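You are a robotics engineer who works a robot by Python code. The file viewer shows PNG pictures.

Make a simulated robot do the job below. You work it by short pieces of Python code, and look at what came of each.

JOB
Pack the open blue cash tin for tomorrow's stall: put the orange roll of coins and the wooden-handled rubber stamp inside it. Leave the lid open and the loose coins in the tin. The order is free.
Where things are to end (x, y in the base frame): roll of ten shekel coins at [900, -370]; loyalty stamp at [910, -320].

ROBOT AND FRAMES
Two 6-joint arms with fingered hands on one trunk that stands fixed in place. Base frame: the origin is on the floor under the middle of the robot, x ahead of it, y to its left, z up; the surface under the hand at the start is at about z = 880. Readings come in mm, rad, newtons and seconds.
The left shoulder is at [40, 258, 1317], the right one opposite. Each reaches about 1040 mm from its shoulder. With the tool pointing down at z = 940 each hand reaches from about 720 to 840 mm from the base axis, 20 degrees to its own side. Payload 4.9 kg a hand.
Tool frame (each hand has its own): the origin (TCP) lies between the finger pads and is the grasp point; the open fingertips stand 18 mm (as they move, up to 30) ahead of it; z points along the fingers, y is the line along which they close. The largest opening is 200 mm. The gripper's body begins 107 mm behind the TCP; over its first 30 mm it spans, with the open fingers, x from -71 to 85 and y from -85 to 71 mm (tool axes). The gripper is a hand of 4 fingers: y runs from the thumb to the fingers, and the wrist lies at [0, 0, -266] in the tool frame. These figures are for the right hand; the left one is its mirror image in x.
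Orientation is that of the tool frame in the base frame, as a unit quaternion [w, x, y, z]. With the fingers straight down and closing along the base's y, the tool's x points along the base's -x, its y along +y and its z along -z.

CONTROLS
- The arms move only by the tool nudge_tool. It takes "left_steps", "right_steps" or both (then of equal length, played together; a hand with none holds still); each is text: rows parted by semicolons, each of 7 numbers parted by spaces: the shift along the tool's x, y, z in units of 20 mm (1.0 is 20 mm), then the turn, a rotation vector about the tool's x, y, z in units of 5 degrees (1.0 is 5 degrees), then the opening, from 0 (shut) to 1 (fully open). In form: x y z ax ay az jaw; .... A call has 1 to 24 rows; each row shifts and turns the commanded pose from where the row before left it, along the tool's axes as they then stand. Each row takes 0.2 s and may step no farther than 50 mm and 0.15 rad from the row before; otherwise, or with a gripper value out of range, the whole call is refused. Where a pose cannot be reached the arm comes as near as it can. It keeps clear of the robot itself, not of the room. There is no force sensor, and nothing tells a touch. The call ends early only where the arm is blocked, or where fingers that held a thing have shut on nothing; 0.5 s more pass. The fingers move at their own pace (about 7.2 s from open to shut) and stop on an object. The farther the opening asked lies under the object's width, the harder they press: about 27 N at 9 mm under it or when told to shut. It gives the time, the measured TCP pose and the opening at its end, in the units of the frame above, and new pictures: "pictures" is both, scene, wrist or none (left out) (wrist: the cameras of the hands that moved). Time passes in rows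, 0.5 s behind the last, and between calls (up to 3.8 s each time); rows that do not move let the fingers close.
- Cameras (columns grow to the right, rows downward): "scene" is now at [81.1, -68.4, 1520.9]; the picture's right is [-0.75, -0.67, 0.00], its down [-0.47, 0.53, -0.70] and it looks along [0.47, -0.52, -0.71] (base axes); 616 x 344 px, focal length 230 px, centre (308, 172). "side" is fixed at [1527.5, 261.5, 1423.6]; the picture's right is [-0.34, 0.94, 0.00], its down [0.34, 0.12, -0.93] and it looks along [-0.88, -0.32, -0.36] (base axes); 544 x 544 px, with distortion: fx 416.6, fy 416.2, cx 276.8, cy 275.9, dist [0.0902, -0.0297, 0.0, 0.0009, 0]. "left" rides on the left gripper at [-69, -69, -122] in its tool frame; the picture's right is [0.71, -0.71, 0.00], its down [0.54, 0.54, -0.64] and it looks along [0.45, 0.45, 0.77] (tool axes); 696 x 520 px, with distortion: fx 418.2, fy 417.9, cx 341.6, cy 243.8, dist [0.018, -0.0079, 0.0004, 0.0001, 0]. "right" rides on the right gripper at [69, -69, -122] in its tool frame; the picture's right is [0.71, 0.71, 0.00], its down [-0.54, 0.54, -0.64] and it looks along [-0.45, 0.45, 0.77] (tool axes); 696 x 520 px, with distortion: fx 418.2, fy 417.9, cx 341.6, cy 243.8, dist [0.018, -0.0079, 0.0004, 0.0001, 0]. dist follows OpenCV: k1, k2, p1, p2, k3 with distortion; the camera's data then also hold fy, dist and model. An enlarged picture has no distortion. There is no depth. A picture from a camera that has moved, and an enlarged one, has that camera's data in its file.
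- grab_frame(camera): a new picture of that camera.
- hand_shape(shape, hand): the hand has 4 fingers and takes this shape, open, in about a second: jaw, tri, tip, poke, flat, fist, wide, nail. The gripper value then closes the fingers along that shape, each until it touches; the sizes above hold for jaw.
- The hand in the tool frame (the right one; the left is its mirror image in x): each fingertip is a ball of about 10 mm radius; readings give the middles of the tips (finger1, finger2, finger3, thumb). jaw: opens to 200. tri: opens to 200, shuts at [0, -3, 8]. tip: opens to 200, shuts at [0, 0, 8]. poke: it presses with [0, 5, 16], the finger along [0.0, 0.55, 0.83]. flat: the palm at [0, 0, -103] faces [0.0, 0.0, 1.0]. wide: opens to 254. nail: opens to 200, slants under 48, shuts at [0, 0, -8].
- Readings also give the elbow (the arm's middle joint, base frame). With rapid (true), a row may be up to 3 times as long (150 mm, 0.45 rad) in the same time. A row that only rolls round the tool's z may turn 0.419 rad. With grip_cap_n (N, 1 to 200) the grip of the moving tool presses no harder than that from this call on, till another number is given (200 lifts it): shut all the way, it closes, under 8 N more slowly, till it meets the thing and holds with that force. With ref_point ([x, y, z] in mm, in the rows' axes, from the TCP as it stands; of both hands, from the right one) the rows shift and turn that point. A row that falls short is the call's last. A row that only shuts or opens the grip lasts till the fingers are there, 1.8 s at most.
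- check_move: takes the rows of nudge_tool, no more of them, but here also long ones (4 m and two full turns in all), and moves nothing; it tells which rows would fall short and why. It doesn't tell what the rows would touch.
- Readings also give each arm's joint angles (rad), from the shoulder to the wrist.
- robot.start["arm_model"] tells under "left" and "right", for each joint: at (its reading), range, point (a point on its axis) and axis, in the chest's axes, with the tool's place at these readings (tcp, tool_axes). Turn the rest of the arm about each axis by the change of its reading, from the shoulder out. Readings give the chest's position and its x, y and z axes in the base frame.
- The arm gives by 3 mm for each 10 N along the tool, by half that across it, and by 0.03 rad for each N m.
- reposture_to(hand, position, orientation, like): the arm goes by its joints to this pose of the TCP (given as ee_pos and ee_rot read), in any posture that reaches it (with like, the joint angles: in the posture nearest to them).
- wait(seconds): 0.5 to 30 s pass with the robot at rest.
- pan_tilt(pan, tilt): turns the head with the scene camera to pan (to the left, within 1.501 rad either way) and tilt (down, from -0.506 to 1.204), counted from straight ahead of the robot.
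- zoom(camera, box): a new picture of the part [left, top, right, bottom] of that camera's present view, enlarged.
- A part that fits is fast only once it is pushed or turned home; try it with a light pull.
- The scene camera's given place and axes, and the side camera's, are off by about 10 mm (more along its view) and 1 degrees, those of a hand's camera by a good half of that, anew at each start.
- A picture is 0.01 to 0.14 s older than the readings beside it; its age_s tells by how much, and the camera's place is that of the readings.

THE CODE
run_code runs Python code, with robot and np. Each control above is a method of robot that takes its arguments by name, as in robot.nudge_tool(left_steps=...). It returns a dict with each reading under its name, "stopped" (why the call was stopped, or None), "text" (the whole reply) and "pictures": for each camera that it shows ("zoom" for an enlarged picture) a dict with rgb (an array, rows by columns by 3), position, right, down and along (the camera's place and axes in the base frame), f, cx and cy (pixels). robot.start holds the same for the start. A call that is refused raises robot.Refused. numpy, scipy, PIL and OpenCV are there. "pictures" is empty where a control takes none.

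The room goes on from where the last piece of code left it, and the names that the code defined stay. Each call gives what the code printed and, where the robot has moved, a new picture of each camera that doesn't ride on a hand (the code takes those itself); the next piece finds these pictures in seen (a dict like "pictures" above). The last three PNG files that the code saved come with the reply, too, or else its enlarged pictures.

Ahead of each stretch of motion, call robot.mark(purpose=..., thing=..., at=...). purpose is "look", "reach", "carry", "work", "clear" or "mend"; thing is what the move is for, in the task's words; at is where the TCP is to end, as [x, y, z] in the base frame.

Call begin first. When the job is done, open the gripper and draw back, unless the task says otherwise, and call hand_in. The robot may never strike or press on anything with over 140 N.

Request:
begin()

```text
The code runs in /workdir/runs/start0.
clock: 0.0
left_ee_pos: [443.9, 404.7, 1139.8]
left_ee_rot: [0.0, 0.0, 1.0, -0.001]
left_gripper_width: 199.9
left_shape: jaw
left_fingertips: [[-109.5, -0.7, 9.1], [-1.0, 109.8, 7.7], [110.8, 0.1, 8.0], [0.6, -110.3, 7.9]]
left_joint angles: [-0.11, 2.306, 0.0, 2.105, -1.332, 1.325, -1.51]
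left_elbow: [98.3, 533.9, 1563.2]
right_ee_pos: [486.3, -553.5, 1140.7]
right_ee_rot: [0.001, 0.224, 0.975, -0.001]
right_gripper_width: 199.8
right_shape: jaw
right_fingertips: [[108.3, -0.7, 7.6], [-0.2, 108.9, 7.9], [-108.3, 0.1, 7.7], [-0.6, -109.0, 7.8]]
right_joint angles: [-0.14, 2.042, 0.0, 1.756, -1.611, 1.613, 1.71]
right_elbow: [95.8, -589.8, 1478.9]
chest position: [-0.4, 0.4, 1316.2]
chest axes: [[1.0, 0.0, 0.0], [0.0, 1.0, 0.0], [0.0, 0.0, 1.0]]
head pan, tilt: [-0.841, 0.791]
at 0 s; pictures: scene, side
```

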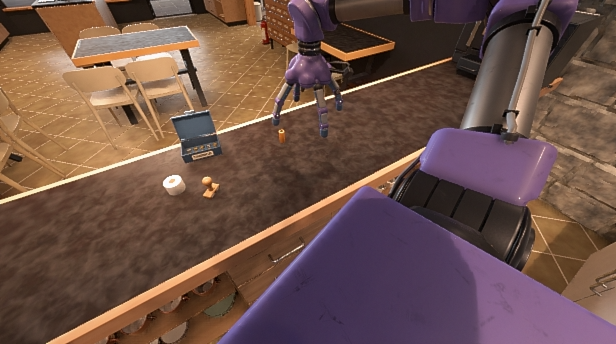

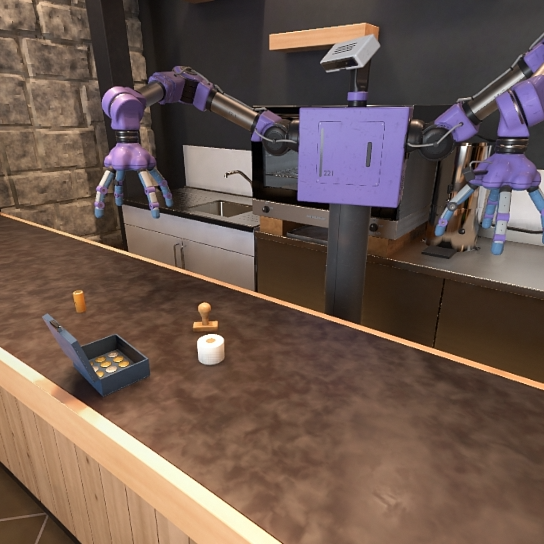

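```python
from PIL import Image
import json
print(robot.start.keys())
print(robot.start['arm_model'])
def save(p,name):
    Image.fromarray(p['rgb']).save(name)
def info(p):
    return {k:v for k,v in p.items() if k!='rgb'}
Z={}
for n,(c,b) in dict(a=('side',[30,275,170,415]),b=('side',[165,285,255,375]),c=('scene',[150,100,310,210])).items():
    r=robot.zoom(camera=c,box=b); Z[n]=r['pictures']['zoom']; save(Z[n],n+'.png'); print(Z[n]['rgb'].shape,info(Z[n]))
print({k:info(v) for k,v in robot.start['pictures'].items()})
```

```text
dict_keys(['stopped', 'text', 'clock', 'left_ee_pos', 'left_ee_rot', 'left_gripper_width', 'left_shape', 'left_fingertips', 'left_joint angles', 'left_elbow', 'right_ee_pos', 'right_ee_rot', 'right_gripper_width', 'right_shape', 'right_fingertips', 'right_joint angles', 'right_elbow', 'chest position', 'chest axes', 'head pan, tilt', 'pictures', 'arm_model'])
{'left': {'at': [-0.10961, 2.30488, 0.0, 2.10539, -1.33116, 1.32383, -1.50919], 'range': [[-1.15192, 2.96706], [-0.40143, 2.56563], [0.0, 0.0], [0.03491, 2.51327], [-2.86234, 2.86234], [-2.86234, 2.86234], [-3.00197, 3.00197]], 'point': [[40.0, 181.6, 0.0], [40.0, 258.1, 0.0], [48.2, 341.2, 74.5], [99.9, 535.1, 244.9], [222.7, 507.9, 206.7], [444.0, 405.6, 89.4], [444.0, 405.6, 34.4]], 'axis': [[0.0, -1.0, 0.0], [0.994, 0.0, -0.1094], [0.0, 0.0, 0.0], [-0.0812, 0.6699, -0.738], [-0.818, 0.3783, 0.4334], [0.0532, 0.8643, 0.5001], [-0.0001, 0.0, 1.0]], 'slides': [False, False, False, False, False, False, False], 'tcp': [444.0, 405.6, -176.3], 'tool_axes': [[-1.0, 0.0, -0.0001], [0.0, 1.0, 0.0], [0.0001, 0.0, -1.0]]}, 'right': {'at': [-0.1391, 2.04134, 0.0, 1.7565, -1.61111, 1.61199, 1.7106], 'range': [[-1.15192, 2.96706], [-0.40143, 2.56563], [0.0, 0.0], [0.03491, 2.51327], [-2.86234, 2.86234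], [-2.86234, 2.86234], [-3.00197, 3.00197]], 'point': [[40.0, -181.7, 0.0], [40.0, -258.1, 0.0], [47.0, -357.9, 50.3], [95.9, -590.7, 163.0], [226.4, -598.5, 148.7], [486.5, -553.9, 89.4], [486.5, -553.9, 34.4]], 'axis': [[0.0, -1.0, 0.0], [-0.9903, 0.0, 0.1386], [0.0, 0.0, 0.0], [0.1236, 0.4533, 0.8828], [0.9617, 0.1646, -0.2192], [0.265, 0.8245, -0.5], [0.0001, 0.0002, -1.0]], 'slides': [False, False, False, False, False, False, False], 'tcp': [486.5, -553.9, -176.3], 'tool_axes': [[-0.9001, 0.4356, 0.0], [0.4356, 0.9001, 0.0002], [0.0001, 0.0002, -1.0]]}}
(544, 544, 3) {'position': array([1527.5,  261.5, 1423.6]), 'right': array([-0.3386,  0.9409,  0.    ]), 'down': array([ 0.3389,  0.122 , -0.9329]), 'along': array([-0.8778, -0.3159, -0.3601]), 'f': 1640.2, 'cx': 953.2, 'cy': 3.3, 'age_s': 0.089}
(544, 544, 3) {'position': array([1527.5,  261.5, 1423.6]), 'right': array([-0.3386,  0.9409,  0.    ]), 'down': array([ 0.3389,  0.122 , -0.9329]), 'along': array([-0.8778, -0.3159, -0.3601]), 'f': 2528.6, 'cx': 675.3, 'cy': -55.0, 'age_s': 0.089}
(344, 616, 3) {'position': array([  81.1,  -68.4, 1520.9]), 'right': array([-0.7457, -0.6663,  0.    ]), 'down': array([-0.4736,  0.53  , -0.7034]), 'along': array([ 0.4687, -0.5246, -0.7108]), 'f': 718.1, 'cx': 551.9, 'cy': 225.2, 'age_s': 0.051}
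{'scene': {'position': array([  81.1,  -68.4, 1520.9]), 'right': array([-0.7457, -0.6663,  0.    ]), 'down': array([-0.4736,  0.53  , -0.7034]), 'along': array([ 0.4687, -0.5246, -0.7108]), 'f': 229.6, 'cx': 308.0, 'cy': 172.0, 'age_s': 0.051}, 'right': {'position': array([ 395.9, -586. , 1262.2]), 'right': array([-3.298e-01,  9.440e-01,  2.000e-04]), 'down': array([0.7235, 0.2526, 0.6425]), 'along': array([ 0.6064,  0.212 , -0.7663]), 'f': 418.2, 'cx': 341.6, 'cy': 243.8, 'fy': 417.9, 'dist': array([ 0.018 , -0.0079,  0.0004,  0.0001,  0.    ]), 'model': 'radial', 'age_s': 0.051}, 'left': {'position': array([ 513. ,  336.5, 1262.9]), 'right': array([-7.078e-01, -7.064e-01,  7.000e-04]), 'down': array([-0.5406,  0.5423,  0.6431]), 'along': array([-0.4547,  0.4549, -0.7658]), 'f': 418.2, 'cx': 341.6, 'cy': 243.8, 'fy': 417.9, 'dist': array([ 0.018 , -0.0079,  0.0004,  0.0001,  0.    ]), 'model': 'radial', 'age_s': 0.022}, 'side': {'position': array([1527.5,  261.5, 1423.6]), 'right': array([-0.3386,  0.9409,  0.    ]), 'down': array([ 0.3389,  0.122 , -0.9329]), 'along': array([-0.8778, -0.3159, -0.3601]), 'f': 416.6, 'cx': 276.8, 'cy': 275.9, 'fy': 416.2, 'dist': array([ 0.0902, -0.0297,  0.    ,  0.0009,  0.    ]), 'model': 'radial', 'age_s': 0.089}}
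at 0 s; pictures: a.png, b.png, c.png
```

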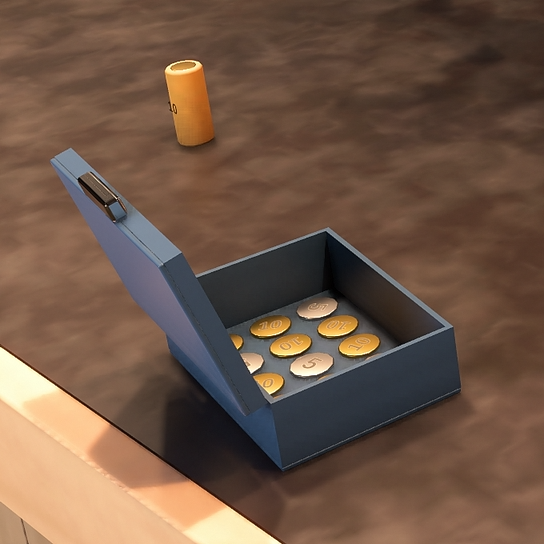

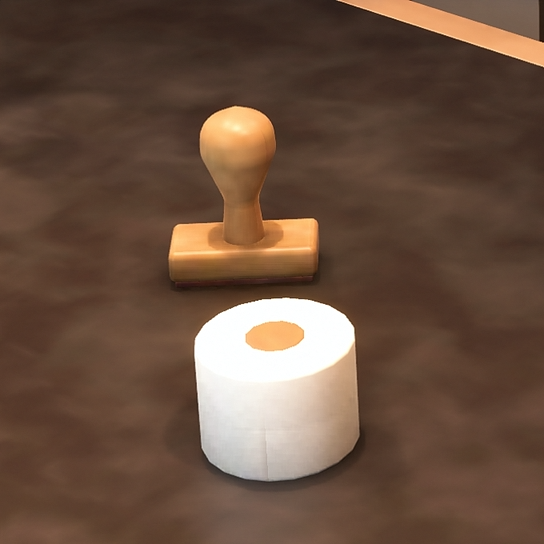

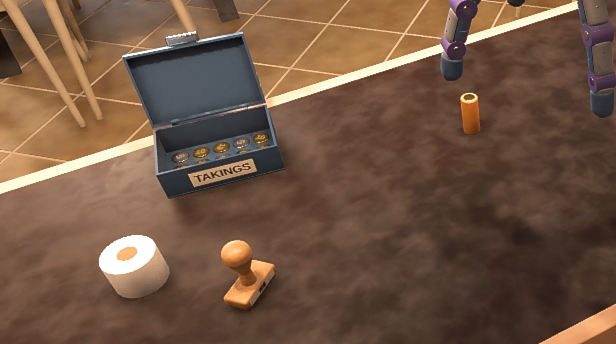

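```python
save(robot.start['pictures']['right'],'r0.png')
for n,(c,b) in dict(d=('scene',[155,105,255,170]),e=('scene',[160,160,240,205])).items():
    r=robot.zoom(camera=c,box=b); Z[n]=r['pictures']['zoom']; print(Z[n]['rgb'].shape,info(Z[n]))
    Image.fromarray(Z[n]['rgb']).resize((1232,688),Image.LANCZOS).save(n+'.png')
```

```text
(344, 616, 3) {'position': array([  81.1,  -68.4, 1520.9]), 'right': array([-0.7457, -0.6663,  0.    ]), 'down': array([-0.4736,  0.53  , -0.7034]), 'along': array([ 0.4687, -0.5246, -0.7108]), 'f': 1215.2, 'cx': 853.1, 'cy': 354.6, 'age_s': 0.051}
(344, 616, 3) {'position': array([  81.1,  -68.4, 1520.9]), 'right': array([-0.7457, -0.6663,  0.    ]), 'down': array([-0.4736,  0.53  , -0.7034]), 'along': array([ 0.4687, -0.5246, -0.7108]), 'f': 1755.3, 'cx': 1133.6, 'cy': 91.7, 'age_s': 0.051}
at 0 s; pictures: r0.png, d.png, e.png
```

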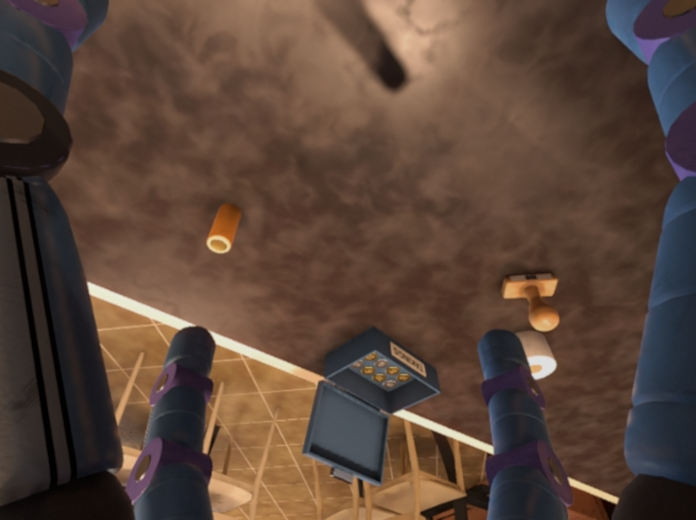

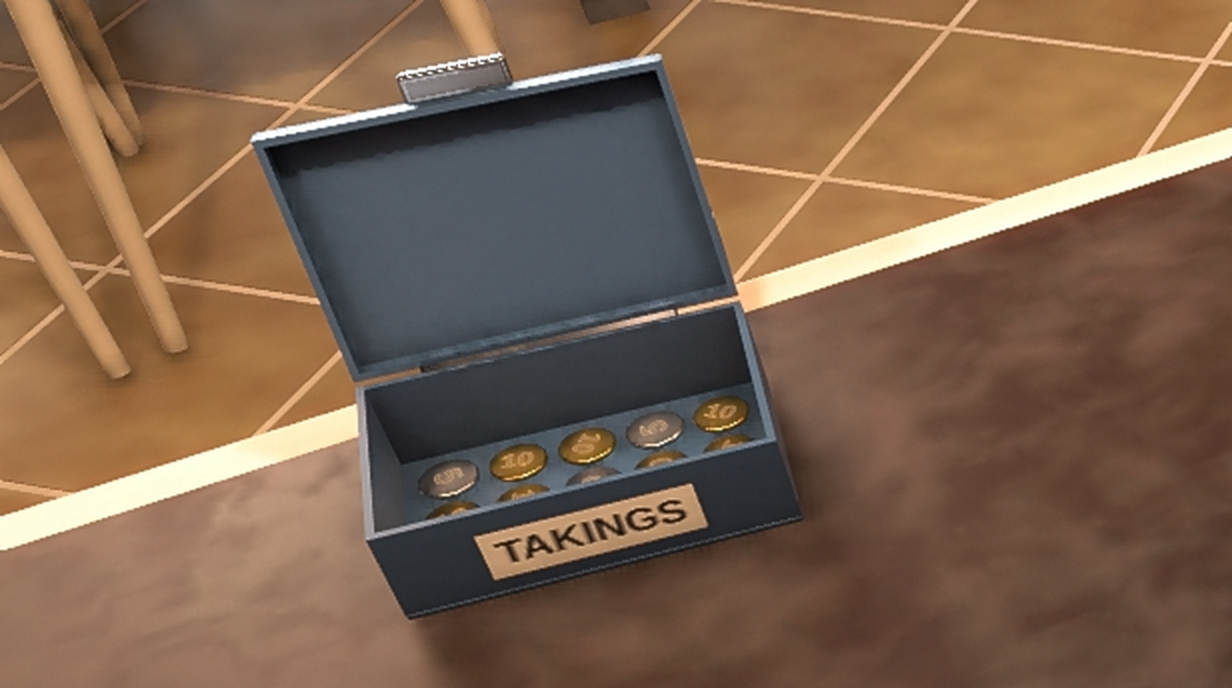

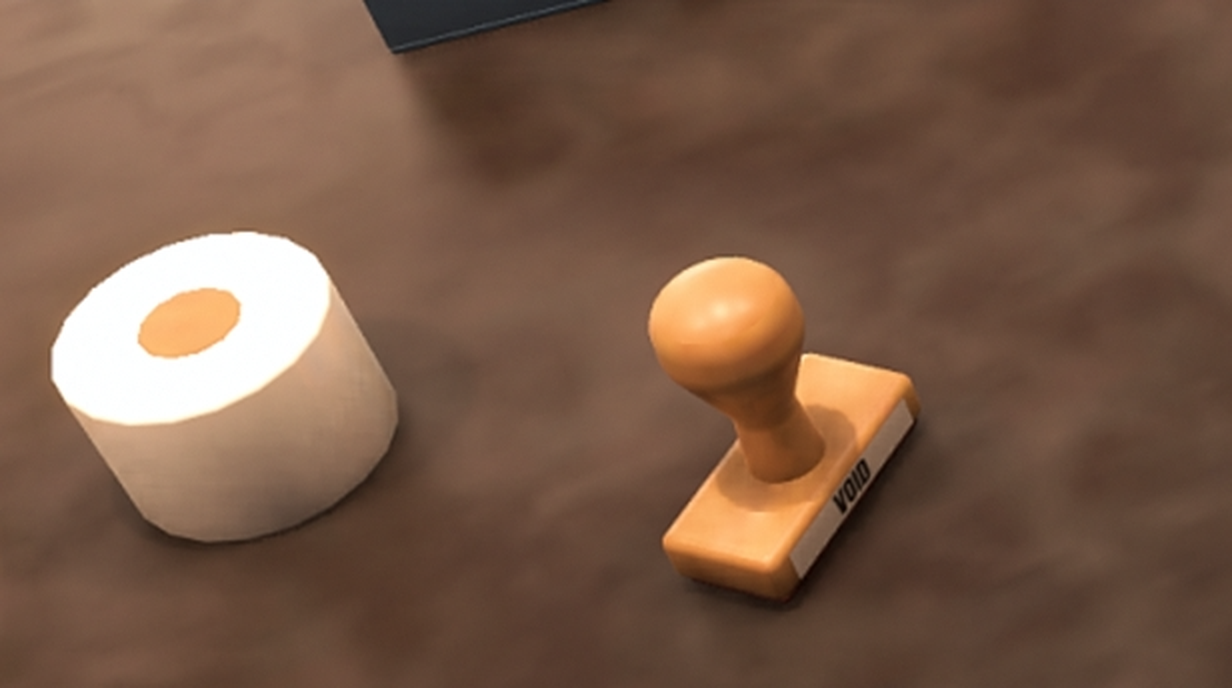

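```python
for n,(c,b) in dict(f=('right',[280,315,480,495]),g=('right',[475,255,595,385]),h=('right',[175,190,275,265])).items():
    r=robot.zoom(camera=c,box=b); Z[n]=r['pictures']['zoom']; print(Z[n]['rgb'].shape,info(Z[n]))
    save(Z[n],n+'.png')
```

```text
(517, 696, 3) {'position': array([ 395.9, -586. , 1262.2]), 'right': array([-3.298e-01,  9.440e-01,  2.000e-04]), 'down': array([0.7235, 0.2526, 0.6425]), 'along': array([ 0.6064,  0.212 , -0.7663]), 'f': 1209.8, 'cx': 237.2, 'cy': -205.5, 'age_s': 0.051}
(517, 696, 3) {'position': array([ 395.9, -586. , 1262.2]), 'right': array([-3.298e-01,  9.440e-01,  2.000e-04]), 'down': array([0.7235, 0.2526, 0.6425]), 'along': array([ 0.6064,  0.212 , -0.7663]), 'f': 1669.3, 'cx': -420.1, 'cy': -44.5, 'age_s': 0.051}
(517, 696, 3) {'position': array([ 395.9, -586. , 1262.2]), 'right': array([-3.298e-01,  9.440e-01,  2.000e-04]), 'down': array([0.7235, 0.2526, 0.6425]), 'along': array([ 0.6064,  0.212 , -0.7663]), 'f': 2883.5, 'cx': 1150.1, 'cy': 370.8, 'age_s': 0.051}
at 0 s; pictures: f.png, g.png, h.png
```

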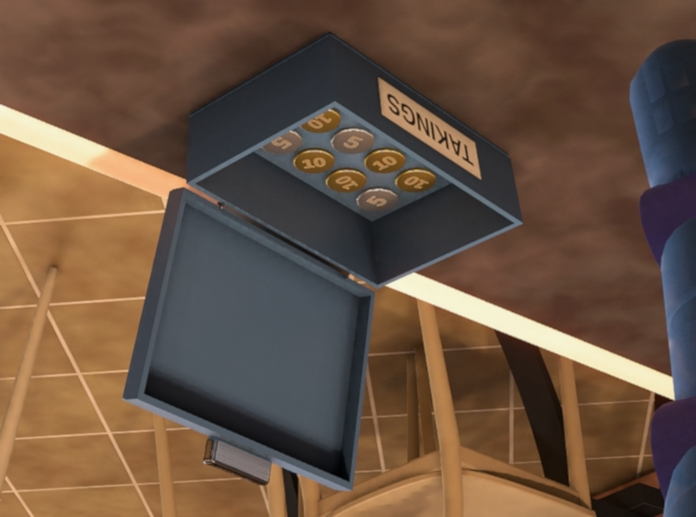

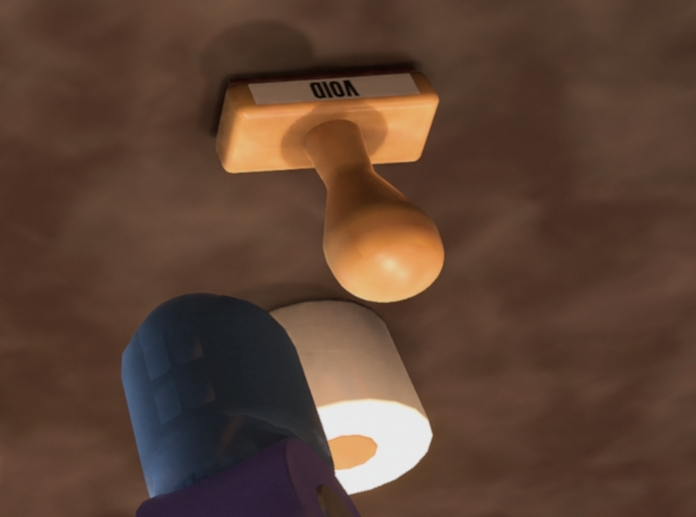

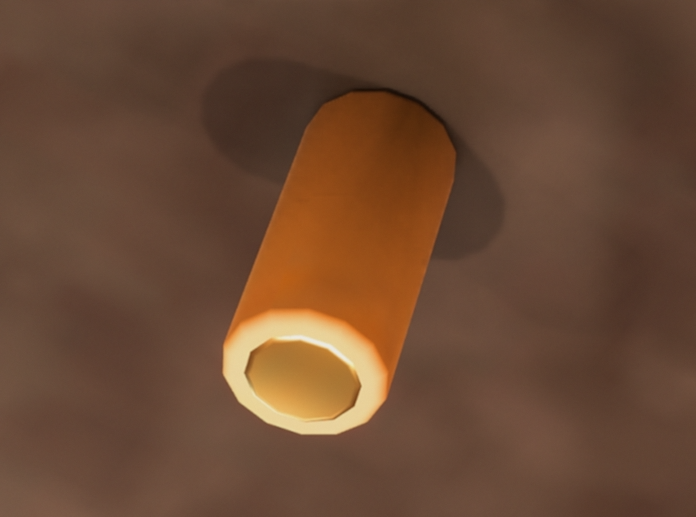

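```python
from scipy.spatial.transform import Rotation as Rot
from scipy.optimize import least_squares
def camR(p): return np.array([p['right'],p['down'],p['along']]).T
def ray(p,uv):
    d=camR(p)@np.array([(uv[0]-p['cx'])/p['f'],(uv[1]-p['cy'])/p.get('fy',p['f']),1]); return d/np.linalg.norm(d)
camof=dict(a='side',b='side',c='scene',d='scene',e='scene',f='right',g='right',h='right')
obs={
'FL':[('a',(454,327)),('d',(183.5,270)),('f',(522,223))],
'FR':[('a',(329,228)),('d',(388,220.5)),('f',(335,101))],
'BL':[('a',(272,404)),('d',(178.5,195)),('f',(376,288))],
'BR':[('d',(370.5,150.5)),('f',(187,182))],
'FLb':[('a',(461,391)),('d',(205,309)),('f',(510,158))],
'FRb':[('d',(401.5,259)),('f',(331,32))],
'lidL':[('a',(181,251)),('d',(125.5,71.5)),('f',(353,489))],
'lidR':[('a',(70,149)),('d',(330.5,30)),('f',(137,400))],
'roll':[('a',(183.5,66)),('c',(470,97)),('h',(304,375))],
'knob':[('b',(237.5,142)),('e',(363.5,162.5)),('g',(384,248))],
'paper':[('b',(274.5,336)),('e',(94.5,161)),('g',(350,451))],
}
cams=['side','scene','right']
def corr(p,c):
    R=camR(p); return p['position']+R@c[:3], R@Rot.from_rotvec(c[3:]).as_matrix()
def proj(p,c,X):
    o,R=corr(p,c); q=(np.asarray(X)-o)@R
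    return np.stack([p['cx']+p['f']*q[...,0]/q[...,2],p['cy']+p.get('fy',p['f'])*q[...,1]/q[...,2]],-1)
def tri(l):
    A=np.zeros((3,3));b=np.zeros(3)
    for n,uv in l:
        d=ray(Z[n],uv);M=np.eye(3)-np.outer(d,d);A+=M;b+=M@Z[n]['position']
    return np.linalg.solve(A,b)
def ba(zprior=True):
    names=list(obs)
    x0=np.concatenate([np.zeros(18)]+[tri(obs[k]) for k in names])
    def res(x):
        C={c:x[6*i:6*i+6] for i,c in enumerate(cams)};P=dict(zip(names,x[18:].reshape(-1,3)));r=[]
        for k in names:
            for n,uv in obs[k]:
                r+=list((proj(Z[n],C[camof[n]],P[k])-uv)/(Z[n]['f']*0.001))
        for c in cams:
            s=.55 if c=='right' else 1
            r+=list(C[c][:3]/(7*s))+list(C[c][3:]/(0.011*s))
        if zprior: r+=[(P['FLb'][2]-880)/5,(P['FRb'][2]-P['FLb'][2])/.5]
        r+=[(P[k][2]-P['FL'][2])/.5 for k in ['FR','BL','BR']]
        return np.array(r)
    s=least_squares(res,x0,x_scale='jac');x=s.x
    return {c:x[6*i:6*i+6] for i,c in enumerate(cams)},dict(zip(names,x[18:].reshape(-1,3))),s
np.set_printoptions(precision=3,suppress=True,linewidth=150)
C,P,s=ba()
print(C,s.cost)
for k in P: print(k,P[k].round(1),tri(obs[k]).round(1))
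def onz(n,uv,z):
    p=Z[n];o,R=corr(p,C[camof[n]]);d=R@np.array([(uv[0]-p['cx'])/p['f'],(uv[1]-p['cy'])/p['f'],1]);return o+d*(z-o[2])/d[2]
for n,uvs in [('e',[(331,269),(389,286),(456,187),(403,176)]),('g',[(232,112),(439,95),(419,159),(225,173)]),('b',[(170,253),(319,246),(317,218),(174,225)])]:
    print(n,[onz(n,uv,897).round(1) for uv in uvs])
```

```text
{'side': array([-3.853,  8.115,  5.325, -0.009,  0.007, -0.005]), 'scene': array([  2.738,   4.759, -10.224,  -0.002,   0.009,   0.012]), 'right': array([-1.466,  2.358,  1.231, -0.006,  0.001, -0.008])} 12.60548636573393
FL [ 899.3 -249.4  921.8] [ 893.3 -251.5  929.3]
FR [ 833.8 -383.6  921.9] [ 829.1 -384.5  930.9]
BL [ 989.1 -293.1  921.6] [ 984.4 -294.2  927.8]
BR [ 923.5 -427.5  921.7] [ 941.  -424.9  910.3]
FLb [ 899.6 -249.2  881.9] [ 893.6 -251.6  889.4]
FRb [ 833.3 -383.5  881.8] [ 843.2 -380.5  874.6]
lidL [1013.9 -305.  1019.8] [1010.6 -305.3 1025.3]
lidR [ 949.7 -439.4 1020.1] [ 947.8 -438.9 1026.4]
roll [ 701.7 -612.7  938.3] [ 699.6 -610.7  950.3]
knob [ 681.1 -235.4  942.4] [ 675.4 -238.7  952.5]
paper [ 792.4 -159.3  925.8] [ 786.  -162.9  933.9]
e [array([ 681.1, -202.9,  897. ]), array([ 652.4, -214.7,  897. ]), array([ 680.8, -269.2,  897. ]), array([ 706.1, -256.6,  897. ])]
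g [array([ 682.7, -271. ,  897. ]), array([ 654.6, -215.4,  897. ]), array([ 680.7, -202.6,  897. ]), array([ 707.4, -257. ,  897. ])]
b [array([ 704.5, -257.7,  897. ]), array([ 677. , -201.5,  897. ]), array([ 654.5, -213.9,  897. ]), array([ 681.8, -268.9,  897. ])]
at 0 s; pictures: none, as the robot has not moved
```

```python
M=robot.start['arm_model']['right']; chest=np.array(robot.start['chest position'])
def fk(q,full=False):
    R=np.eye(3);t=np.zeros(3);pts=[]
    for i in range(7):
        a=np.array(M['axis'][i]);p=np.array(M['point'][i]);pts.append(R@p+t+chest)
        if not a.any(): continue
        Ri=Rot.from_rotvec(a/np.linalg.norm(a)*(q[i]-M['at'][i])).as_matrix()
        t=t+R@(p-Ri@p);R=R@Ri
    out=(R@np.array(M['tcp'])+t+chest, R@np.array(M['tool_axes']).T)
    return out+(pts,) if full else out
idx=[0,1,3,4,5,6];rng=np.array(M['range'])[idx]
def ik(p,R,q0):
    def f(x):
        q=np.zeros(7);q[idx]=x;pp,RR=fk(q)
        return np.r_[pp-p,300*Rot.from_matrix(RR@R.T).as_rotvec()]
    s=least_squares(f,np.clip(np.array(q0)[idx],rng[:,0]+1e-4,rng[:,1]-1e-4),bounds=(rng[:,0],rng[:,1]));q=np.zeros(7);q[idx]=s.x
    return q,np.linalg.norm(s.fun)
Rdown=np.diag([-1.,1,-1])
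def Rz(d): return Rot.from_euler('z',d,degrees=True).as_matrix()
def ori(az,tilt,spin=45):
    return Rz(az)@Rot.from_euler('y',-tilt,degrees=True).as_matrix()@Rz(spin)@Rdown
def q2R(q): return Rot.from_quat([q[1],q[2],q[3],q[0]]).as_matrix()
q0=robot.start['right_joint angles']
print(ori(0,30)[:,2], ori(0,30)@np.array([69,-69,-122]))
for nm,G,azs in [('roll tin',[900,-370,925],[-8,-20]),('stamp tin',[910,-320,946],[-5,-20,5]),('roll',[702,-613,921],[-28,-40]),('stamp',[681,-235,942],[-20,-40])]:
  for az in azs:
    for tilt in [22,25,28,32]:
        R=ori(az,tilt);q,e=ik(np.array(G)-8*R[:,2],R,q0);print(nm,az,tilt,q.round(2),round(e,1))
```

```text
[ 0.5    0.    -0.866] [-61.    -97.581 105.655]
roll tin -8 22 [-1.01  2.57  0.    1.39 -2.3  -0.34  2.84] 204.1
roll tin -8 25 [-1.01  2.57  0.    1.4  -2.16 -0.31  2.67] 198.7
roll tin -8 28 [-1.01  2.57  0.    1.42 -1.98 -0.29  2.48] 193.7
roll tin -8 32 [-1.02  2.57  0.    1.43 -1.72 -0.29  2.2 ] 187.5
roll tin -20 22 [-0.99  2.57  0.    1.42 -2.33 -0.26  3.  ] 214.8
roll tin -20 25 [-0.99  2.57  0.    1.44 -2.21 -0.23  2.85] 210.9
roll tin -20 28 [-0.99  2.57  0.    1.45 -1.96 -0.2   2.58] 207.3
roll tin -20 32 [-0.99  2.57  0.    1.48 -1.56 -0.2   2.16] 202.9
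stamp tin -5 22 [-0.95  2.57  0.    1.47 -2.2  -0.34  2.69] 230.4
stamp tin -5 25 [-0.95  2.57  0.    1.48 -2.05 -0.32  2.52] 225.0
stamp tin -5 28 [-0.95  2.57  0.    1.49 -1.88 -0.31  2.34] 219.8
stamp tin -5 32 [-0.96  2.57  0.    1.51 -1.65 -0.31  2.1 ] 213.5
stamp tin -20 22 [-0.92  2.57  0.    1.5  -2.26 -0.25  2.94] 243.6
stamp tin -20 25 [-0.92  2.57  0.    1.52 -2.06 -0.22  2.7 ] 239.9
stamp tin -20 28 [-0.92  2.57  0.    1.54 -1.8  -0.21  2.42] 236.5
stamp tin -20 32 [-0.93  2.57  0.    1.56 -1.43 -0.21  2.03] 232.4
stamp tin 5 22 [-0.96  2.57  0.    1.44 -2.18 -0.4   2.57] 223.5
stamp tin 5 25 [-0.97  2.57  0.    1.45 -2.06 -0.39  2.44] 217.1
stamp tin 5 28 [-0.97  2.57  0.    1.46 -1.94 -0.38  2.3 ] 211.0
stamp tin 5 32 [-0.98  2.57  0.    1.47 -1.76 -0.39  2.12] 203.4
roll -28 22 [-1.07  2.52  0.    1.25 -0.73  0.49  1.06] 0.0
roll -28 25 [-1.05  2.51  0.    1.3  -0.87  0.4   1.23] 0.0
roll -28 28 [-1.03  2.5   0.    1.36 -1.07  0.33  1.45] 0.0
roll -28 32 [-1.01  2.48  0.    1.42 -1.48  0.27  1.87] 0.0
roll -40 22 [-1.08  2.57  0.    1.24 -0.87  0.53  1.39] 1.6
roll -40 25 [-1.07  2.56  0.    1.29 -1.03  0.47  1.58] 0.0
roll -40 28 [-1.05  2.56  0.    1.34 -1.23  0.42  1.8 ] 0.0
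roll -40 32 [-1.04  2.55  0.    1.4  -1.56  0.39  2.14] 0.0
stamp -20 22 [-0.7   2.57  0.    2.03 -2.48  0.11  3.  ] 164.9
stamp -20 25 [-0.69  2.57  0.    2.04 -2.51  0.14  3.  ] 163.8
stamp -20 28 [-0.68  2.57  0.    2.05 -2.54  0.17  3.  ] 163.6
stamp -20 32 [-0.66  2.57  0.    2.07 -2.58  0.22  3.  ] 164.6
stamp -40 22 [-0.68  2.57  0.    2.04 -2.19  0.18  3.  ] 189.2
stamp -40 25 [-0.67  2.57  0.    2.05 -2.22  0.21  3.  ] 191.0
stamp -40 28 [-0.66  2.57  0.    2.06 -2.25  0.24  3.  ] 193.4
stamp -40 32 [-0.65  2.57  0.    2.07 -2.3   0.28  3.  ] 197.7
at 0 s; pictures: none, as the robot has not moved
```

```python
rs=np.random.default_rng(0)
def allik(p,R,n=25):
    out=[]
    for i in range(n):
        q=np.zeros(7);q[idx]=rs.uniform(rng[:,0],rng[:,1]);q,e=ik(p,R,q)
        if e<0.5 and not any(np.abs(q-o).max()<.05 for o in out): out.append(q)
    return out
import time;t0=time.time()
for nm,G,az in [('roll tin',[900,-370,925],-8),('stamp tin',[910,-320,946],-5),('roll',[702,-613,921],-28),('stamp',[681,-235,942],-30)]:
    for tilt in [28]:
        R=ori(az,tilt);print(nm,az,tilt)
        for q in allik(np.array(G)-8*R[:,2],R,14): print('   ',q.round(2))
print(time.time()-t0)
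```

```text
roll tin -8 28
    [1.05 0.13 0.   0.62 2.79 1.4  0.42]
    [ 1.05  0.13  0.    0.62  0.45 -1.4  -1.92]
stamp tin -5 28
    [ 1.08  0.07  0.    0.61  0.43 -1.43 -1.92]
    [1.08 0.07 0.   0.61 2.75 1.43 0.41]
roll -28 28
    [ 0.48  0.65  0.    1.36  0.95 -1.7  -1.5 ]
    [-1.03  2.5   0.    1.36 -1.07  0.33  1.45]
stamp -30 28
    [ 0.42 -0.25  0.    1.72  1.94  2.08  0.48]
    [ 0.42 -0.25  0.    1.72  0.21 -2.08 -1.24]
2.4707632064819336
at 0 s; pictures: none, as the robot has not moved
```

```python
q0=np.array(q0)
def evalpath(qa,qb):
    ps=[];Rs=[];el=[]
    for t in np.linspace(0,1,41):
        p,R,pts=fk(qa+(qb-qa)*t,True);ps.append(p);Rs.append(R);el.append(pts[3])
    ps=np.array(ps);d=ps[-1]-ps[0];u=np.clip((ps-ps[0])@d/(d@d),0,1)
    dev=np.linalg.norm(ps-ps[0]-u[:,None]*d,axis=1).max()
    L=np.linalg.norm(np.diff(ps,axis=0),axis=1).sum()
    A=sum(Rot.from_matrix(Rs[i].T@Rs[i+1]).magnitude() for i in range(40))
    return dict(dev=round(dev),L=round(L),A=round(A,2),zmin=round(ps[:,2].min()),zmax=round(ps[:,2].max()))
G=np.array([702,-613,921.])
for az in [-10,-28,-45]:
  for spin in [45,-45,-135]:
    R=ori(az,28,spin);p=G-60*R[:,2]+[0,0,110]
    for q in allik(p,R,12):
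        if q[1]<1.57: print(az,spin,p.round(),q.round(2),evalpath(q0,q))
```

```text
-10 45 [ 674. -608. 1084.] [ 0.59  0.86  0.    1.5   1.43 -1.99 -1.6 ] {'dev': 353, 'L': 1022, 'A': 4.56, 'zmin': 1084, 'zmax': 1429}
-10 -45 [ 674. -608. 1084.] [ 0.59  0.86  0.    1.5   1.43 -1.99 -0.03] {'dev': 353, 'L': 1022, 'A': 4.06, 'zmin': 1084, 'zmax': 1429}
-10 -135 [ 674. -608. 1084.] [ 0.59  0.86  0.    1.5   1.43 -1.99  1.54] {'dev': 353, 'L': 1022, 'A': 4.11, 'zmin': 1084, 'zmax': 1429}
-28 45 [ 677. -600. 1084.] [ 0.62  0.75  0.    1.54  1.26 -2.14 -1.23] {'dev': 351, 'L': 1016, 'A': 4.56, 'zmin': 1084, 'zmax': 1427}
-28 -45 [ 677. -600. 1084.] [ 0.62  0.75  0.    1.54  1.26 -2.14  0.34] {'dev': 351, 'L': 1016, 'A': 4.12, 'zmin': 1084, 'zmax': 1427}
-45 45 [ 682. -593. 1084.] [ 0.69  0.61  0.    1.51  1.09 -2.3  -0.92] {'dev': 359, 'L': 1039, 'A': 4.66, 'zmin': 1084, 'zmax': 1430}
-45 45 [ 682. -593. 1084.] [0.69 0.61 0.   1.51 2.55 2.3  0.53] {'dev': 463, 'L': 1570, 'A': 6.08, 'zmin': 1084, 'zmax': 1590}
-45 -45 [ 682. -593. 1084.] [ 0.69  0.61  0.    1.51  1.09 -2.3   0.65] {'dev': 359, 'L': 1039, 'A': 4.26, 'zmin': 1084, 'zmax': 1430}
-45 -45 [ 682. -593. 1084.] [0.69 0.61 0.   1.51 2.55 2.3  2.11] {'dev': 463, 'L': 1570, 'A': 5.98, 'zmin': 1084, 'zmax': 1590}
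-45 -135 [ 682. -593. 1084.] [ 0.69  0.61  0.    1.51  1.09 -2.3   2.22] {'dev': 359, 'L': 1039, 'A': 4.36, 'zmin': 1084, 'zmax': 1430}
-45 -135 [ 682. -593. 1084.] [ 0.69  0.61  0.    1.51  2.55  2.3  -2.61] {'dev': 463, 'L': 1570, 'A': 7.35, 'zmin': 1084, 'zmax': 1590}
at 0 s; pictures: none, as the robot has not moved
```

```python
def R2q(R):
    x,y,z,w=Rot.from_matrix(R).as_quat();return [float(w),float(x),float(y),float(z)]
Rg=ori(-28,28,45);p1=G-70*Rg[:,2]+[0,0,90]
q1,e=ik(p1,Rg,[0.62,0.75,0,1.54,1.26,-2.14,-1.23]);print(p1,q1,e)
robot.mark(purpose='reach',thing='orange roll of coins',at=[float(v) for v in (G-8*Rg[:,2]).round(1)])
try:
    r=robot.reposture_to(hand='right',position=[float(v) for v in p1],orientation=R2q(Rg),like=[float(v) for v in q1]);print(r['text']);last=r
    w=robot.grab_frame(camera='right')['pictures']['right'];save(w,'w.png')
except robot.Refused as ex: print('refused',ex)
```

```text
[ 672.984 -597.572 1072.806] [ 0.589  0.757  0.     1.562  1.257 -2.114 -1.23 ] 5.71649644110887e-13
clock: 7.8
left_ee_pos: [443.9, 404.7, 1139.8]
left_ee_rot: [0.0, 0.0, 1.0, -0.001]
left_gripper_width: 200.0
left_shape: jaw
left_fingertips: [[-109.5, -0.7, 9.1], [-1.0, 109.8, 7.7], [110.8, 0.1, 8.0], [0.6, -110.3, 7.9]]
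left_joint angles: [-0.11, 2.306, 0.0, 2.105, -1.332, 1.325, -1.51]
left_elbow: [98.3, 533.9, 1563.2]
right_ee_pos: [672.5, -597.8, 1072.8]
right_ee_rot: [0.194, -0.143, 0.959, -0.147]
right_gripper_width: 199.8
right_shape: jaw
right_fingertips: [[110.3, -0.3, 7.7], [-0.2, 108.9, 7.9], [-108.3, 0.1, 7.7], [-0.6, -109.0, 7.8]]
right_joint angles: [0.586, 0.756, 0.0, 1.566, 1.251, -2.114, -1.23]
right_elbow: [218.4, -514.3, 1110.5]
chest position: [-0.4, 0.4, 1316.2]
chest axes: [[1.0, 0.0, 0.0], [0.0, 1.0, 0.0], [0.0, 0.0, 1.0]]
head pan, tilt: [-0.841, 0.791]
at 8 s; pictures: scene, side, w.png
```

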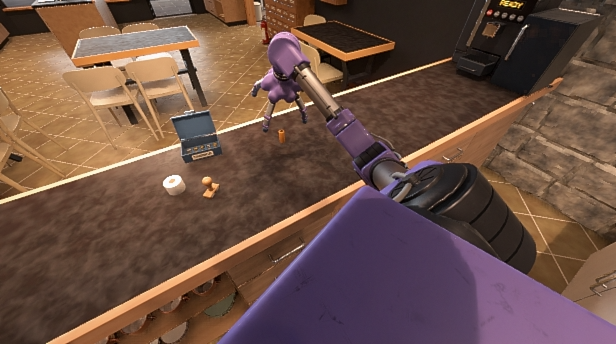

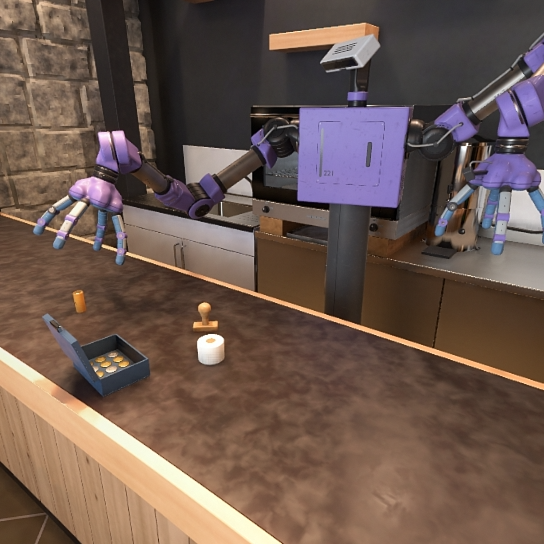

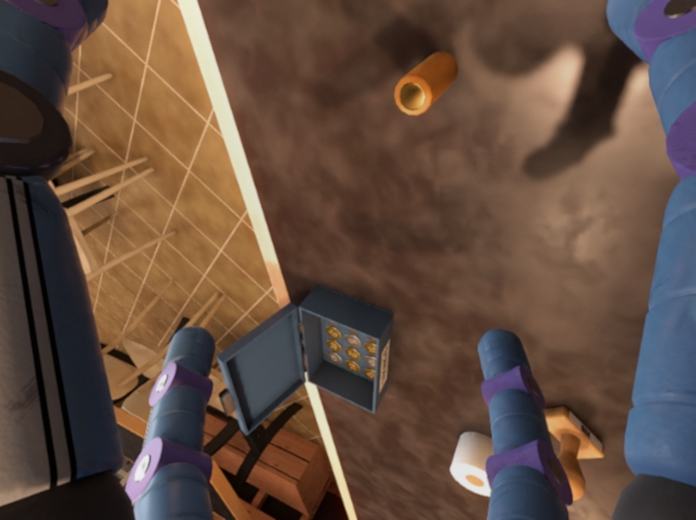

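```python
def zoom(n,c,b):
    r=robot.zoom(camera=c,box=b); Z[n]=r['pictures']['zoom'];camof[n]=c;save(Z[n],n+'.png')
zoom('i','right',[370,40,485,126]);zoom('j','right',[205,275,425,440]);zoom('k','right',[440,390,620,520])
```

```text
at 8 s; pictures: i.png, j.png, k.png
```

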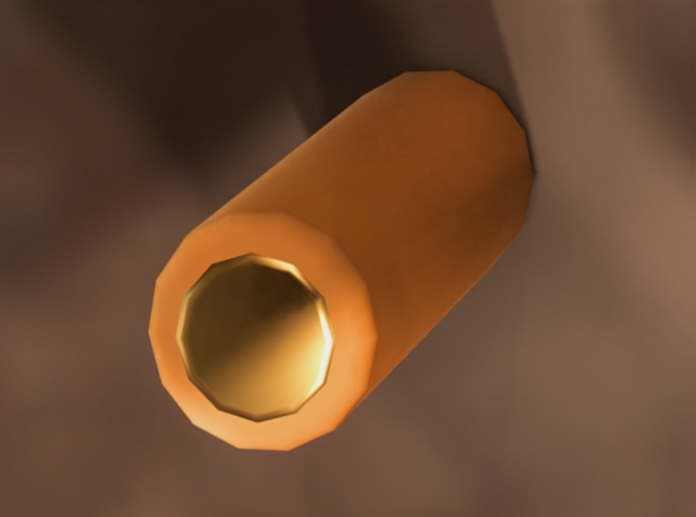

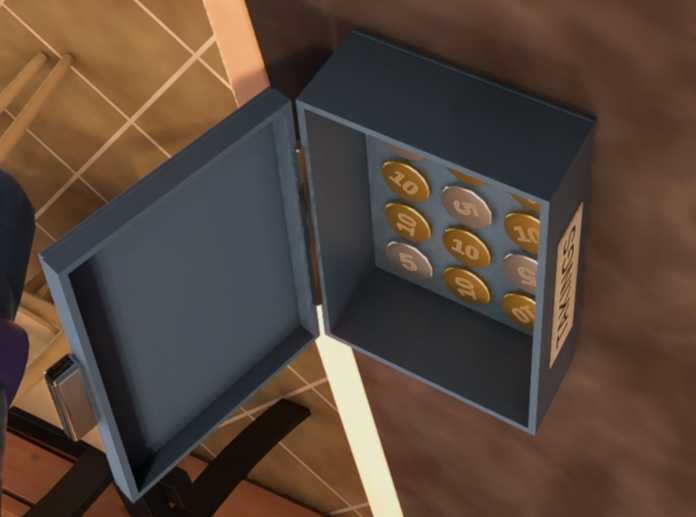

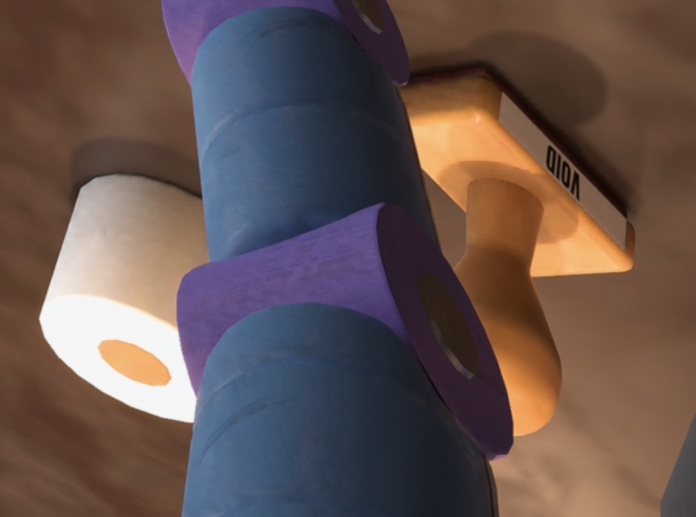

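```python
obs['roll'].append(('i',(255,337)))
for k,uv in dict(FL=(535,435),FR=(551,202),BL=(325,336),BR=(296,99),FRb=(597,121),lidL=(133,503),lidR=(59,274)).items(): obs[k].append(('j',uv))
obs['BRb']=[('j',(355,29)),('f',(189,115))]
obs['paper'].append(('k',(134,362)))
C,P,s=ba()
print(C,s.cost)
for k in P: print(k,P[k].round(1))
print('roll dia',228/Z['i']['f']*((P['roll']-Z['i']['position'])@Z['i']['along']))
print(onz('i',(442,170),P['FLb'][2]),onz('h',(380,150),P['FLb'][2]))
```

```text
{'side': array([-1.228,  8.616, 12.174, -0.009,  0.007, -0.004]), 'scene': array([  4.876,   5.671, -14.571,  -0.007,   0.011,   0.013]), 'right': array([-2.514, -2.889,  0.952, -0.005,  0.009, -0.006])} 21.601634290686665
FL [ 893.1 -248.1  919.9]
FR [ 826.9 -382.7  919.9]
BL [ 982.7 -291.7  919.8]
BR [ 916.9 -426.7  919.6]
FLb [ 893.5 -247.9  880. ]
FRb [ 826.6 -382.5  879.9]
lidL [1007.5 -304.2 1017.7]
lidR [ 942.3 -438.8 1017.5]
roll [ 695.2 -611.7  936.3]
knob [ 675.9 -234.1  940.3]
paper [ 787.7 -157.8  923.7]
BRb [ 915.6 -427.   879.8]
roll dia 23.116343357922272
[ 693.237 -612.109  879.983] [ 695.374 -611.806  879.983]
at 8 s; pictures: none, as the robot has not moved
```

```python
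from scipy.spatial.transform import Slerp
from scipy.special import comb
cmd=dict(p=p1.copy(),R=Rg.copy(),w=200.)
def bez(pts,t):
    pts=np.array(pts,float);n=len(pts)-1
    return sum(comb(n,i)*t**i*(1-t)**(n-i)*pts[i] for i in range(n+1))
def ease(t): return .35*t+.65*(3*t*t-2*t**3)
def plan(ctrl,R1,w1,n,rs=(0,1),ws=(0,1)):
    sl=Slerp([0,1],Rot.from_matrix([cmd['R'],R1]));out=[]
    for k in range(1,n+1):
        t=k/n;u=float(np.clip((t-rs[0])/(rs[1]-rs[0]),0,1));v=float(np.clip((t-ws[0])/(ws[1]-ws[0]),0,1))
        out.append((bez([cmd['p']]+list(ctrl),ease(t)),sl(min(1,ease(u))).as_matrix(),cmd['w']+(w1-cmd['w'])*v))
    return out
def rows(path):
    p,R=cmd['p'],cmd['R'];o=[]
    for pp,RR,w in path:
        d=R.T@(pp-p)/20;a=np.degrees(Rot.from_matrix(R.T@RR).as_rotvec())/5
        o.append(' '.join('%.4f'%v for v in [*d,*a,w/200]));p,R=pp,RR
    return '; '.join(o)
def go(path,**kw):
    global last
    r=robot.nudge_tool(right_steps=rows(path),**kw);last=r
    cmd.update(p=path[-1][0],R=path[-1][1],w=path[-1][2])
    print('stopped',r['stopped'],'t',r['clock'],'cmd',cmd['p'].round(1),'meas',r['right_ee_pos'],'roterr',np.degrees(Rot.from_matrix(q2R(r['right_ee_rot'])@cmd['R'].T).as_rotvec()).round(2))
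    print('width',r['right_gripper_width'],r['right_fingertips'],r['right_joint angles'],r['right_elbow'])
    if 'right' in r['pictures']: save(r['pictures']['right'],'w.png')
    return r
G=np.array([695,-611.8,920.]);pg=G-8*Rg[:,2]
p2=pg+[0,0,14]-12*Rg[:,2]
path=plan([p2+[0,0,40]-25*Rg[:,2],p2],Rg,65,24)
print(robot.check_move(right_steps=rows(path))['text'])
robot.mark(purpose='reach',thing='orange roll of coins',at=[float(v) for v in pg.round(1)])
r=go(path,pictures='wrist')
zoom('l','side',[30,225,140,335]);zoom('m','right',[240,90,480,300])
```

```text
every row is in reach
right fingertips at the last pose, as now bent (base frame): [[593.0, -645.0, 908.0], [666.0, -509.0, 908.0], [786.0, -573.0, 981.0], [714.0, -710.0, 981.0]]
stopped None t 12.9 cmd [ 686.7 -607.4  951.7] meas [687.1, -607.1, 952.0] roterr [-0.22  0.02 -0.11]
width 63.4 [[32.2, -0.6, 5.3], [-0.1, 32.6, 4.9], [-32.9, 0.1, 5.2], [-0.2, -38.3, 6.7]] [0.459, 0.682, 0.0, 1.438, 1.009, -1.773, -1.431] [198.5, -494.7, 1075.6]
at 13 s; pictures: scene, side, w.png, l.png, m.png
```

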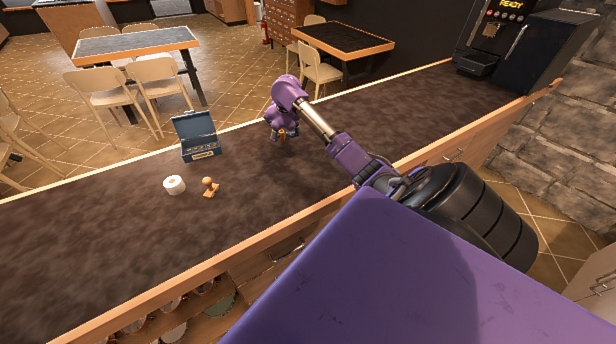

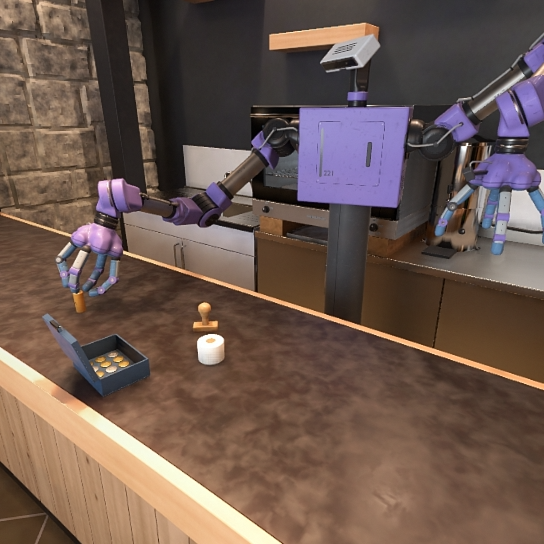

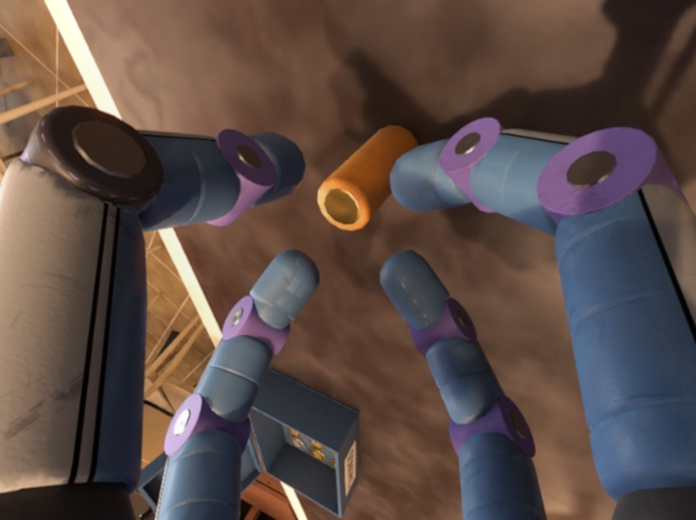

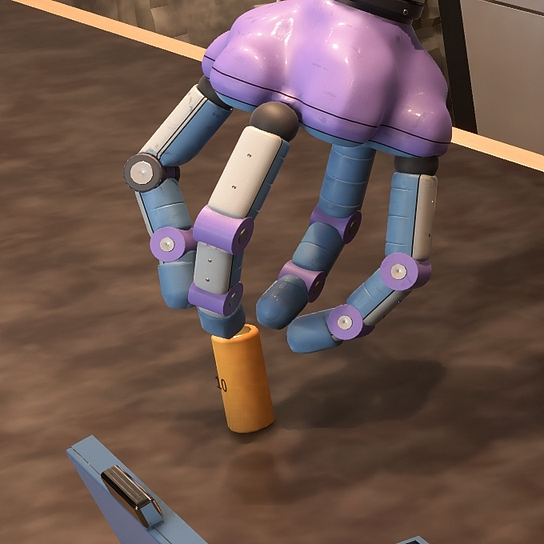

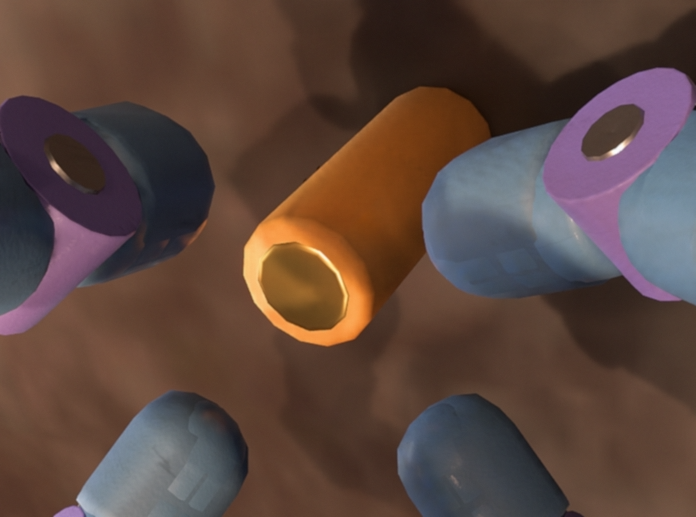

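```python
import cv2
obs['roll'].append(('m',(303,286)))
W=r['pictures']['right']
def und(p,uv):
    K=np.array([[p['f'],0,p['cx']],[0,p['fy'],p['cy']],[0,0,1]]);return cv2.undistortPoints(np.array([[uv]],float),K,np.array(p['dist']),P=K)[0,0]
C,P,s=ba();print(C,s.cost)
for k in P: print(k,P[k].round(1))
pm=np.array(r['right_ee_pos']);Rm=q2R(r['right_ee_rot'])
print('tips px',[proj(Z['m'],C['right'],pm+Rm@np.array(t)).round() for t in r['right_fingertips']])
for nm,(f1,f2,f3,th) in dict(mid=[(591,168),(516,423),(181,422),(110,148)],dist=[(468,142),(463,320),(238,318),(250,156)]).items():
    def f(x):
        rr,z,h,rt,zt=x
        return np.concatenate([proj(W,C['right'],pm+Rm@np.array(X))-und(W,uv) for X,uv in [([rr,-h,z],f1),([h,rr,z],f2),([-rr,-h,z],f3),([h,-rt,zt],th)]])
    s2=least_squares(f,[60,-20,10,60,-20]);print(nm,s2.x,s2.fun.round(1))
# floor of the tin: coin centres seen in two views
for a,b in [((409,262),(377,201)),((465,286),(416,181)),((407,221),(347,181))]:
    s2=least_squares(lambda X:np.r_[proj(Z['j'],C['right'],X)-a,proj(Z['f'],C['right'],X)-b],[900,-300,885]);print(s2.x,s2.fun.round(1))
print('inner corner',least_squares(lambda z:proj(Z['j'],C['right'],np.r_[P['BL'][:2]+[-2.7,-.9],z])-(376,266),[882]).x)
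```

```text
{'side': array([ 3.427,  8.684, 12.199, -0.009,  0.003, -0.004]), 'scene': array([  6.377,   7.246, -14.515,  -0.005,   0.01 ,   0.009]), 'right': array([-3.032, -1.901,  0.511, -0.004,  0.009, -0.011])} 25.277597534060035
FL [ 892.9 -247.2  919.3]
FR [ 827.3 -382.   919.4]
BL [ 982.8 -290.5  919.2]
BR [ 917.9 -425.7  919.1]
FLb [ 893.3 -247.   879.2]
FRb [ 827.1 -381.9  879.2]
lidL [1007.7 -302.6 1017.3]
lidR [ 943.1 -437.4 1017.5]
roll [ 696.5 -612.1  935.9]
knob [ 675.4 -233.8  939.5]
paper [ 787.1 -157.1  922.6]
BRb [ 916.6 -426.1  879.2]
tips px [array([479., 210.]), array([449., 449.]), array([175., 446.]), array([123., 177.])]
mid [ 72.785 -49.011   9.438  75.473 -47.787] [-1.3 -1.9 -4.7  2.4 -2.5  1.1  0.  -0. ]
dist [ 54.699 -12.399   8.61   48.707 -14.32 ] [-0.4 -0.3 -5.5  0.3 -5.2  0.2 -0.  -0. ]
[ 953.431 -300.378  882.979] [ 0. -0.  0.  0.]
[ 930.966 -286.231  880.64 ] [ 0.3 -0.3  0.   0.5]
[ 945.252 -322.3    879.53 ] [-0.1  0.1 -0.  -0.2]
inner corner [879.515]
at 13 s; pictures: none, as the robot has not moved
```

```python
tc=np.mean([P[k] for k in ['FL','FR','BL','BR']],0)
eL=(P['FL']-P['FR']+P['BL']-P['BR']);eL[2]=0;eL/=np.linalg.norm(eL);eS=np.array([eL[1],-eL[0],0]);print(tc,eL,eS)
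def seg(a,b,n): return np.linspace(a,b,n)
rim=np.vstack([seg(P[a],P[b],80) for a,b in [('FL','FR'),('FR','BR'),('BR','BL'),('BL','FL')]])
lid=np.vstack([seg(P[a],P[b],80) for a,b in [('BL','lidL'),('lidL','lidR'),('lidR','BR')]]+[seg((P['lidL']+P['lidR'])/2+[0,0,10]-20*eL,(P['lidL']+P['lidR'])/2+[0,0,10]+20*eL,20)])
def fingers(rt):
    d=rt-32;J=np.array([[rt,5],[54.7+.93*d,-12.4-.1*d],[73+.55*d,-49-.2*d],[57,-103]])
    L=np.vstack([seg(J[i],J[i+1],14) for i in range(3)])
    return np.vstack([np.c_[L[:,0]*c,L[:,0]*s_,L[:,1]] for c,s_ in [(1,0),(0,1),(-1,0),(0,-1)]])
from scipy.spatial.distance import cdist
def clear(Gc,R,rts=(22,30)):
    F=np.vstack([fingers(rt) for rt in rts])@R.T+Gc-5*R[:,2]
    return round(cdist(F,rim).min()-11.5,1),round(cdist(F,lid).min()-13,1)
for tilt in [20,22,24]:
  for az in [-8,-17,-26]:
    Gc=np.array([900,-368,926.]);o=[]
    for spin in [15,25,35,45,55]:
        R=ori(az,tilt,spin);o.append((spin,)+tuple(map(float,clear(Gc,R))))
    q,e=ik(Gc-5*R[:,2],R,[1.05,.13,0,.62,.45,-1.4,-1.92])
    print(tilt,az,'elbow',q[3].round(2),round(e,1),o)
```

```text
[ 905.226 -336.316  919.239] [0.435 0.9   0.   ] [ 0.9   -0.435  0.   ]
20 -8 elbow 0.17 10.2 [(15, 1.1, 12.9), (25, -1.7, 7.3), (35, -3.7, 5.0), (45, -4.1, 5.1), (55, -3.6, 8.6)]
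20 -17 elbow 0.17 11.4 [(15, -1.8, 17.6), (25, 2.0, 13.6), (35, -0.8, 8.4), (45, -2.2, 6.8), (55, -2.4, 8.1)]
20 -26 elbow 0.17 14.4 [(15, -3.9, 14.8), (25, -0.9, 18.8), (35, 3.2, 14.2), (45, 0.8, 9.4), (55, -0.3, 8.4)]
22 -8 elbow 0.17 3.8 [(15, -0.4, 13.6), (25, -2.7, 8.2), (35, -5.2, 5.9), (45, -5.2, 6.6), (55, -4.4, 10.0)]
22 -17 elbow 0.17 5.1 [(15, -3.3, 19.0), (25, 0.6, 14.6), (35, -1.9, 9.5), (45, -3.3, 7.8), (55, -3.2, 9.7)]
22 -26 elbow 0.17 8.6 [(15, -5.1, 16.0), (25, -2.4, 20.2), (35, 2.0, 15.3), (45, -0.4, 10.6), (55, -1.2, 9.5)]
24 -8 elbow 0.35 0.0 [(15, -1.9, 14.3), (25, -3.6, 9.1), (35, -6.6, 6.7), (45, -6.2, 7.9), (55, -5.2, 11.6)]
24 -17 elbow 0.29 0.0 [(15, -4.8, 20.4), (25, -0.8, 15.4), (35, -2.9, 10.5), (45, -4.5, 8.8), (55, -4.1, 11.0)]
24 -26 elbow 0.17 2.7 [(15, -6.7, 17.6), (25, -3.6, 21.3), (35, 0.7, 16.4), (45, -1.5, 11.8), (55, -2.1, 10.7)]
at 13 s; pictures: none, as the robot has not moved
```

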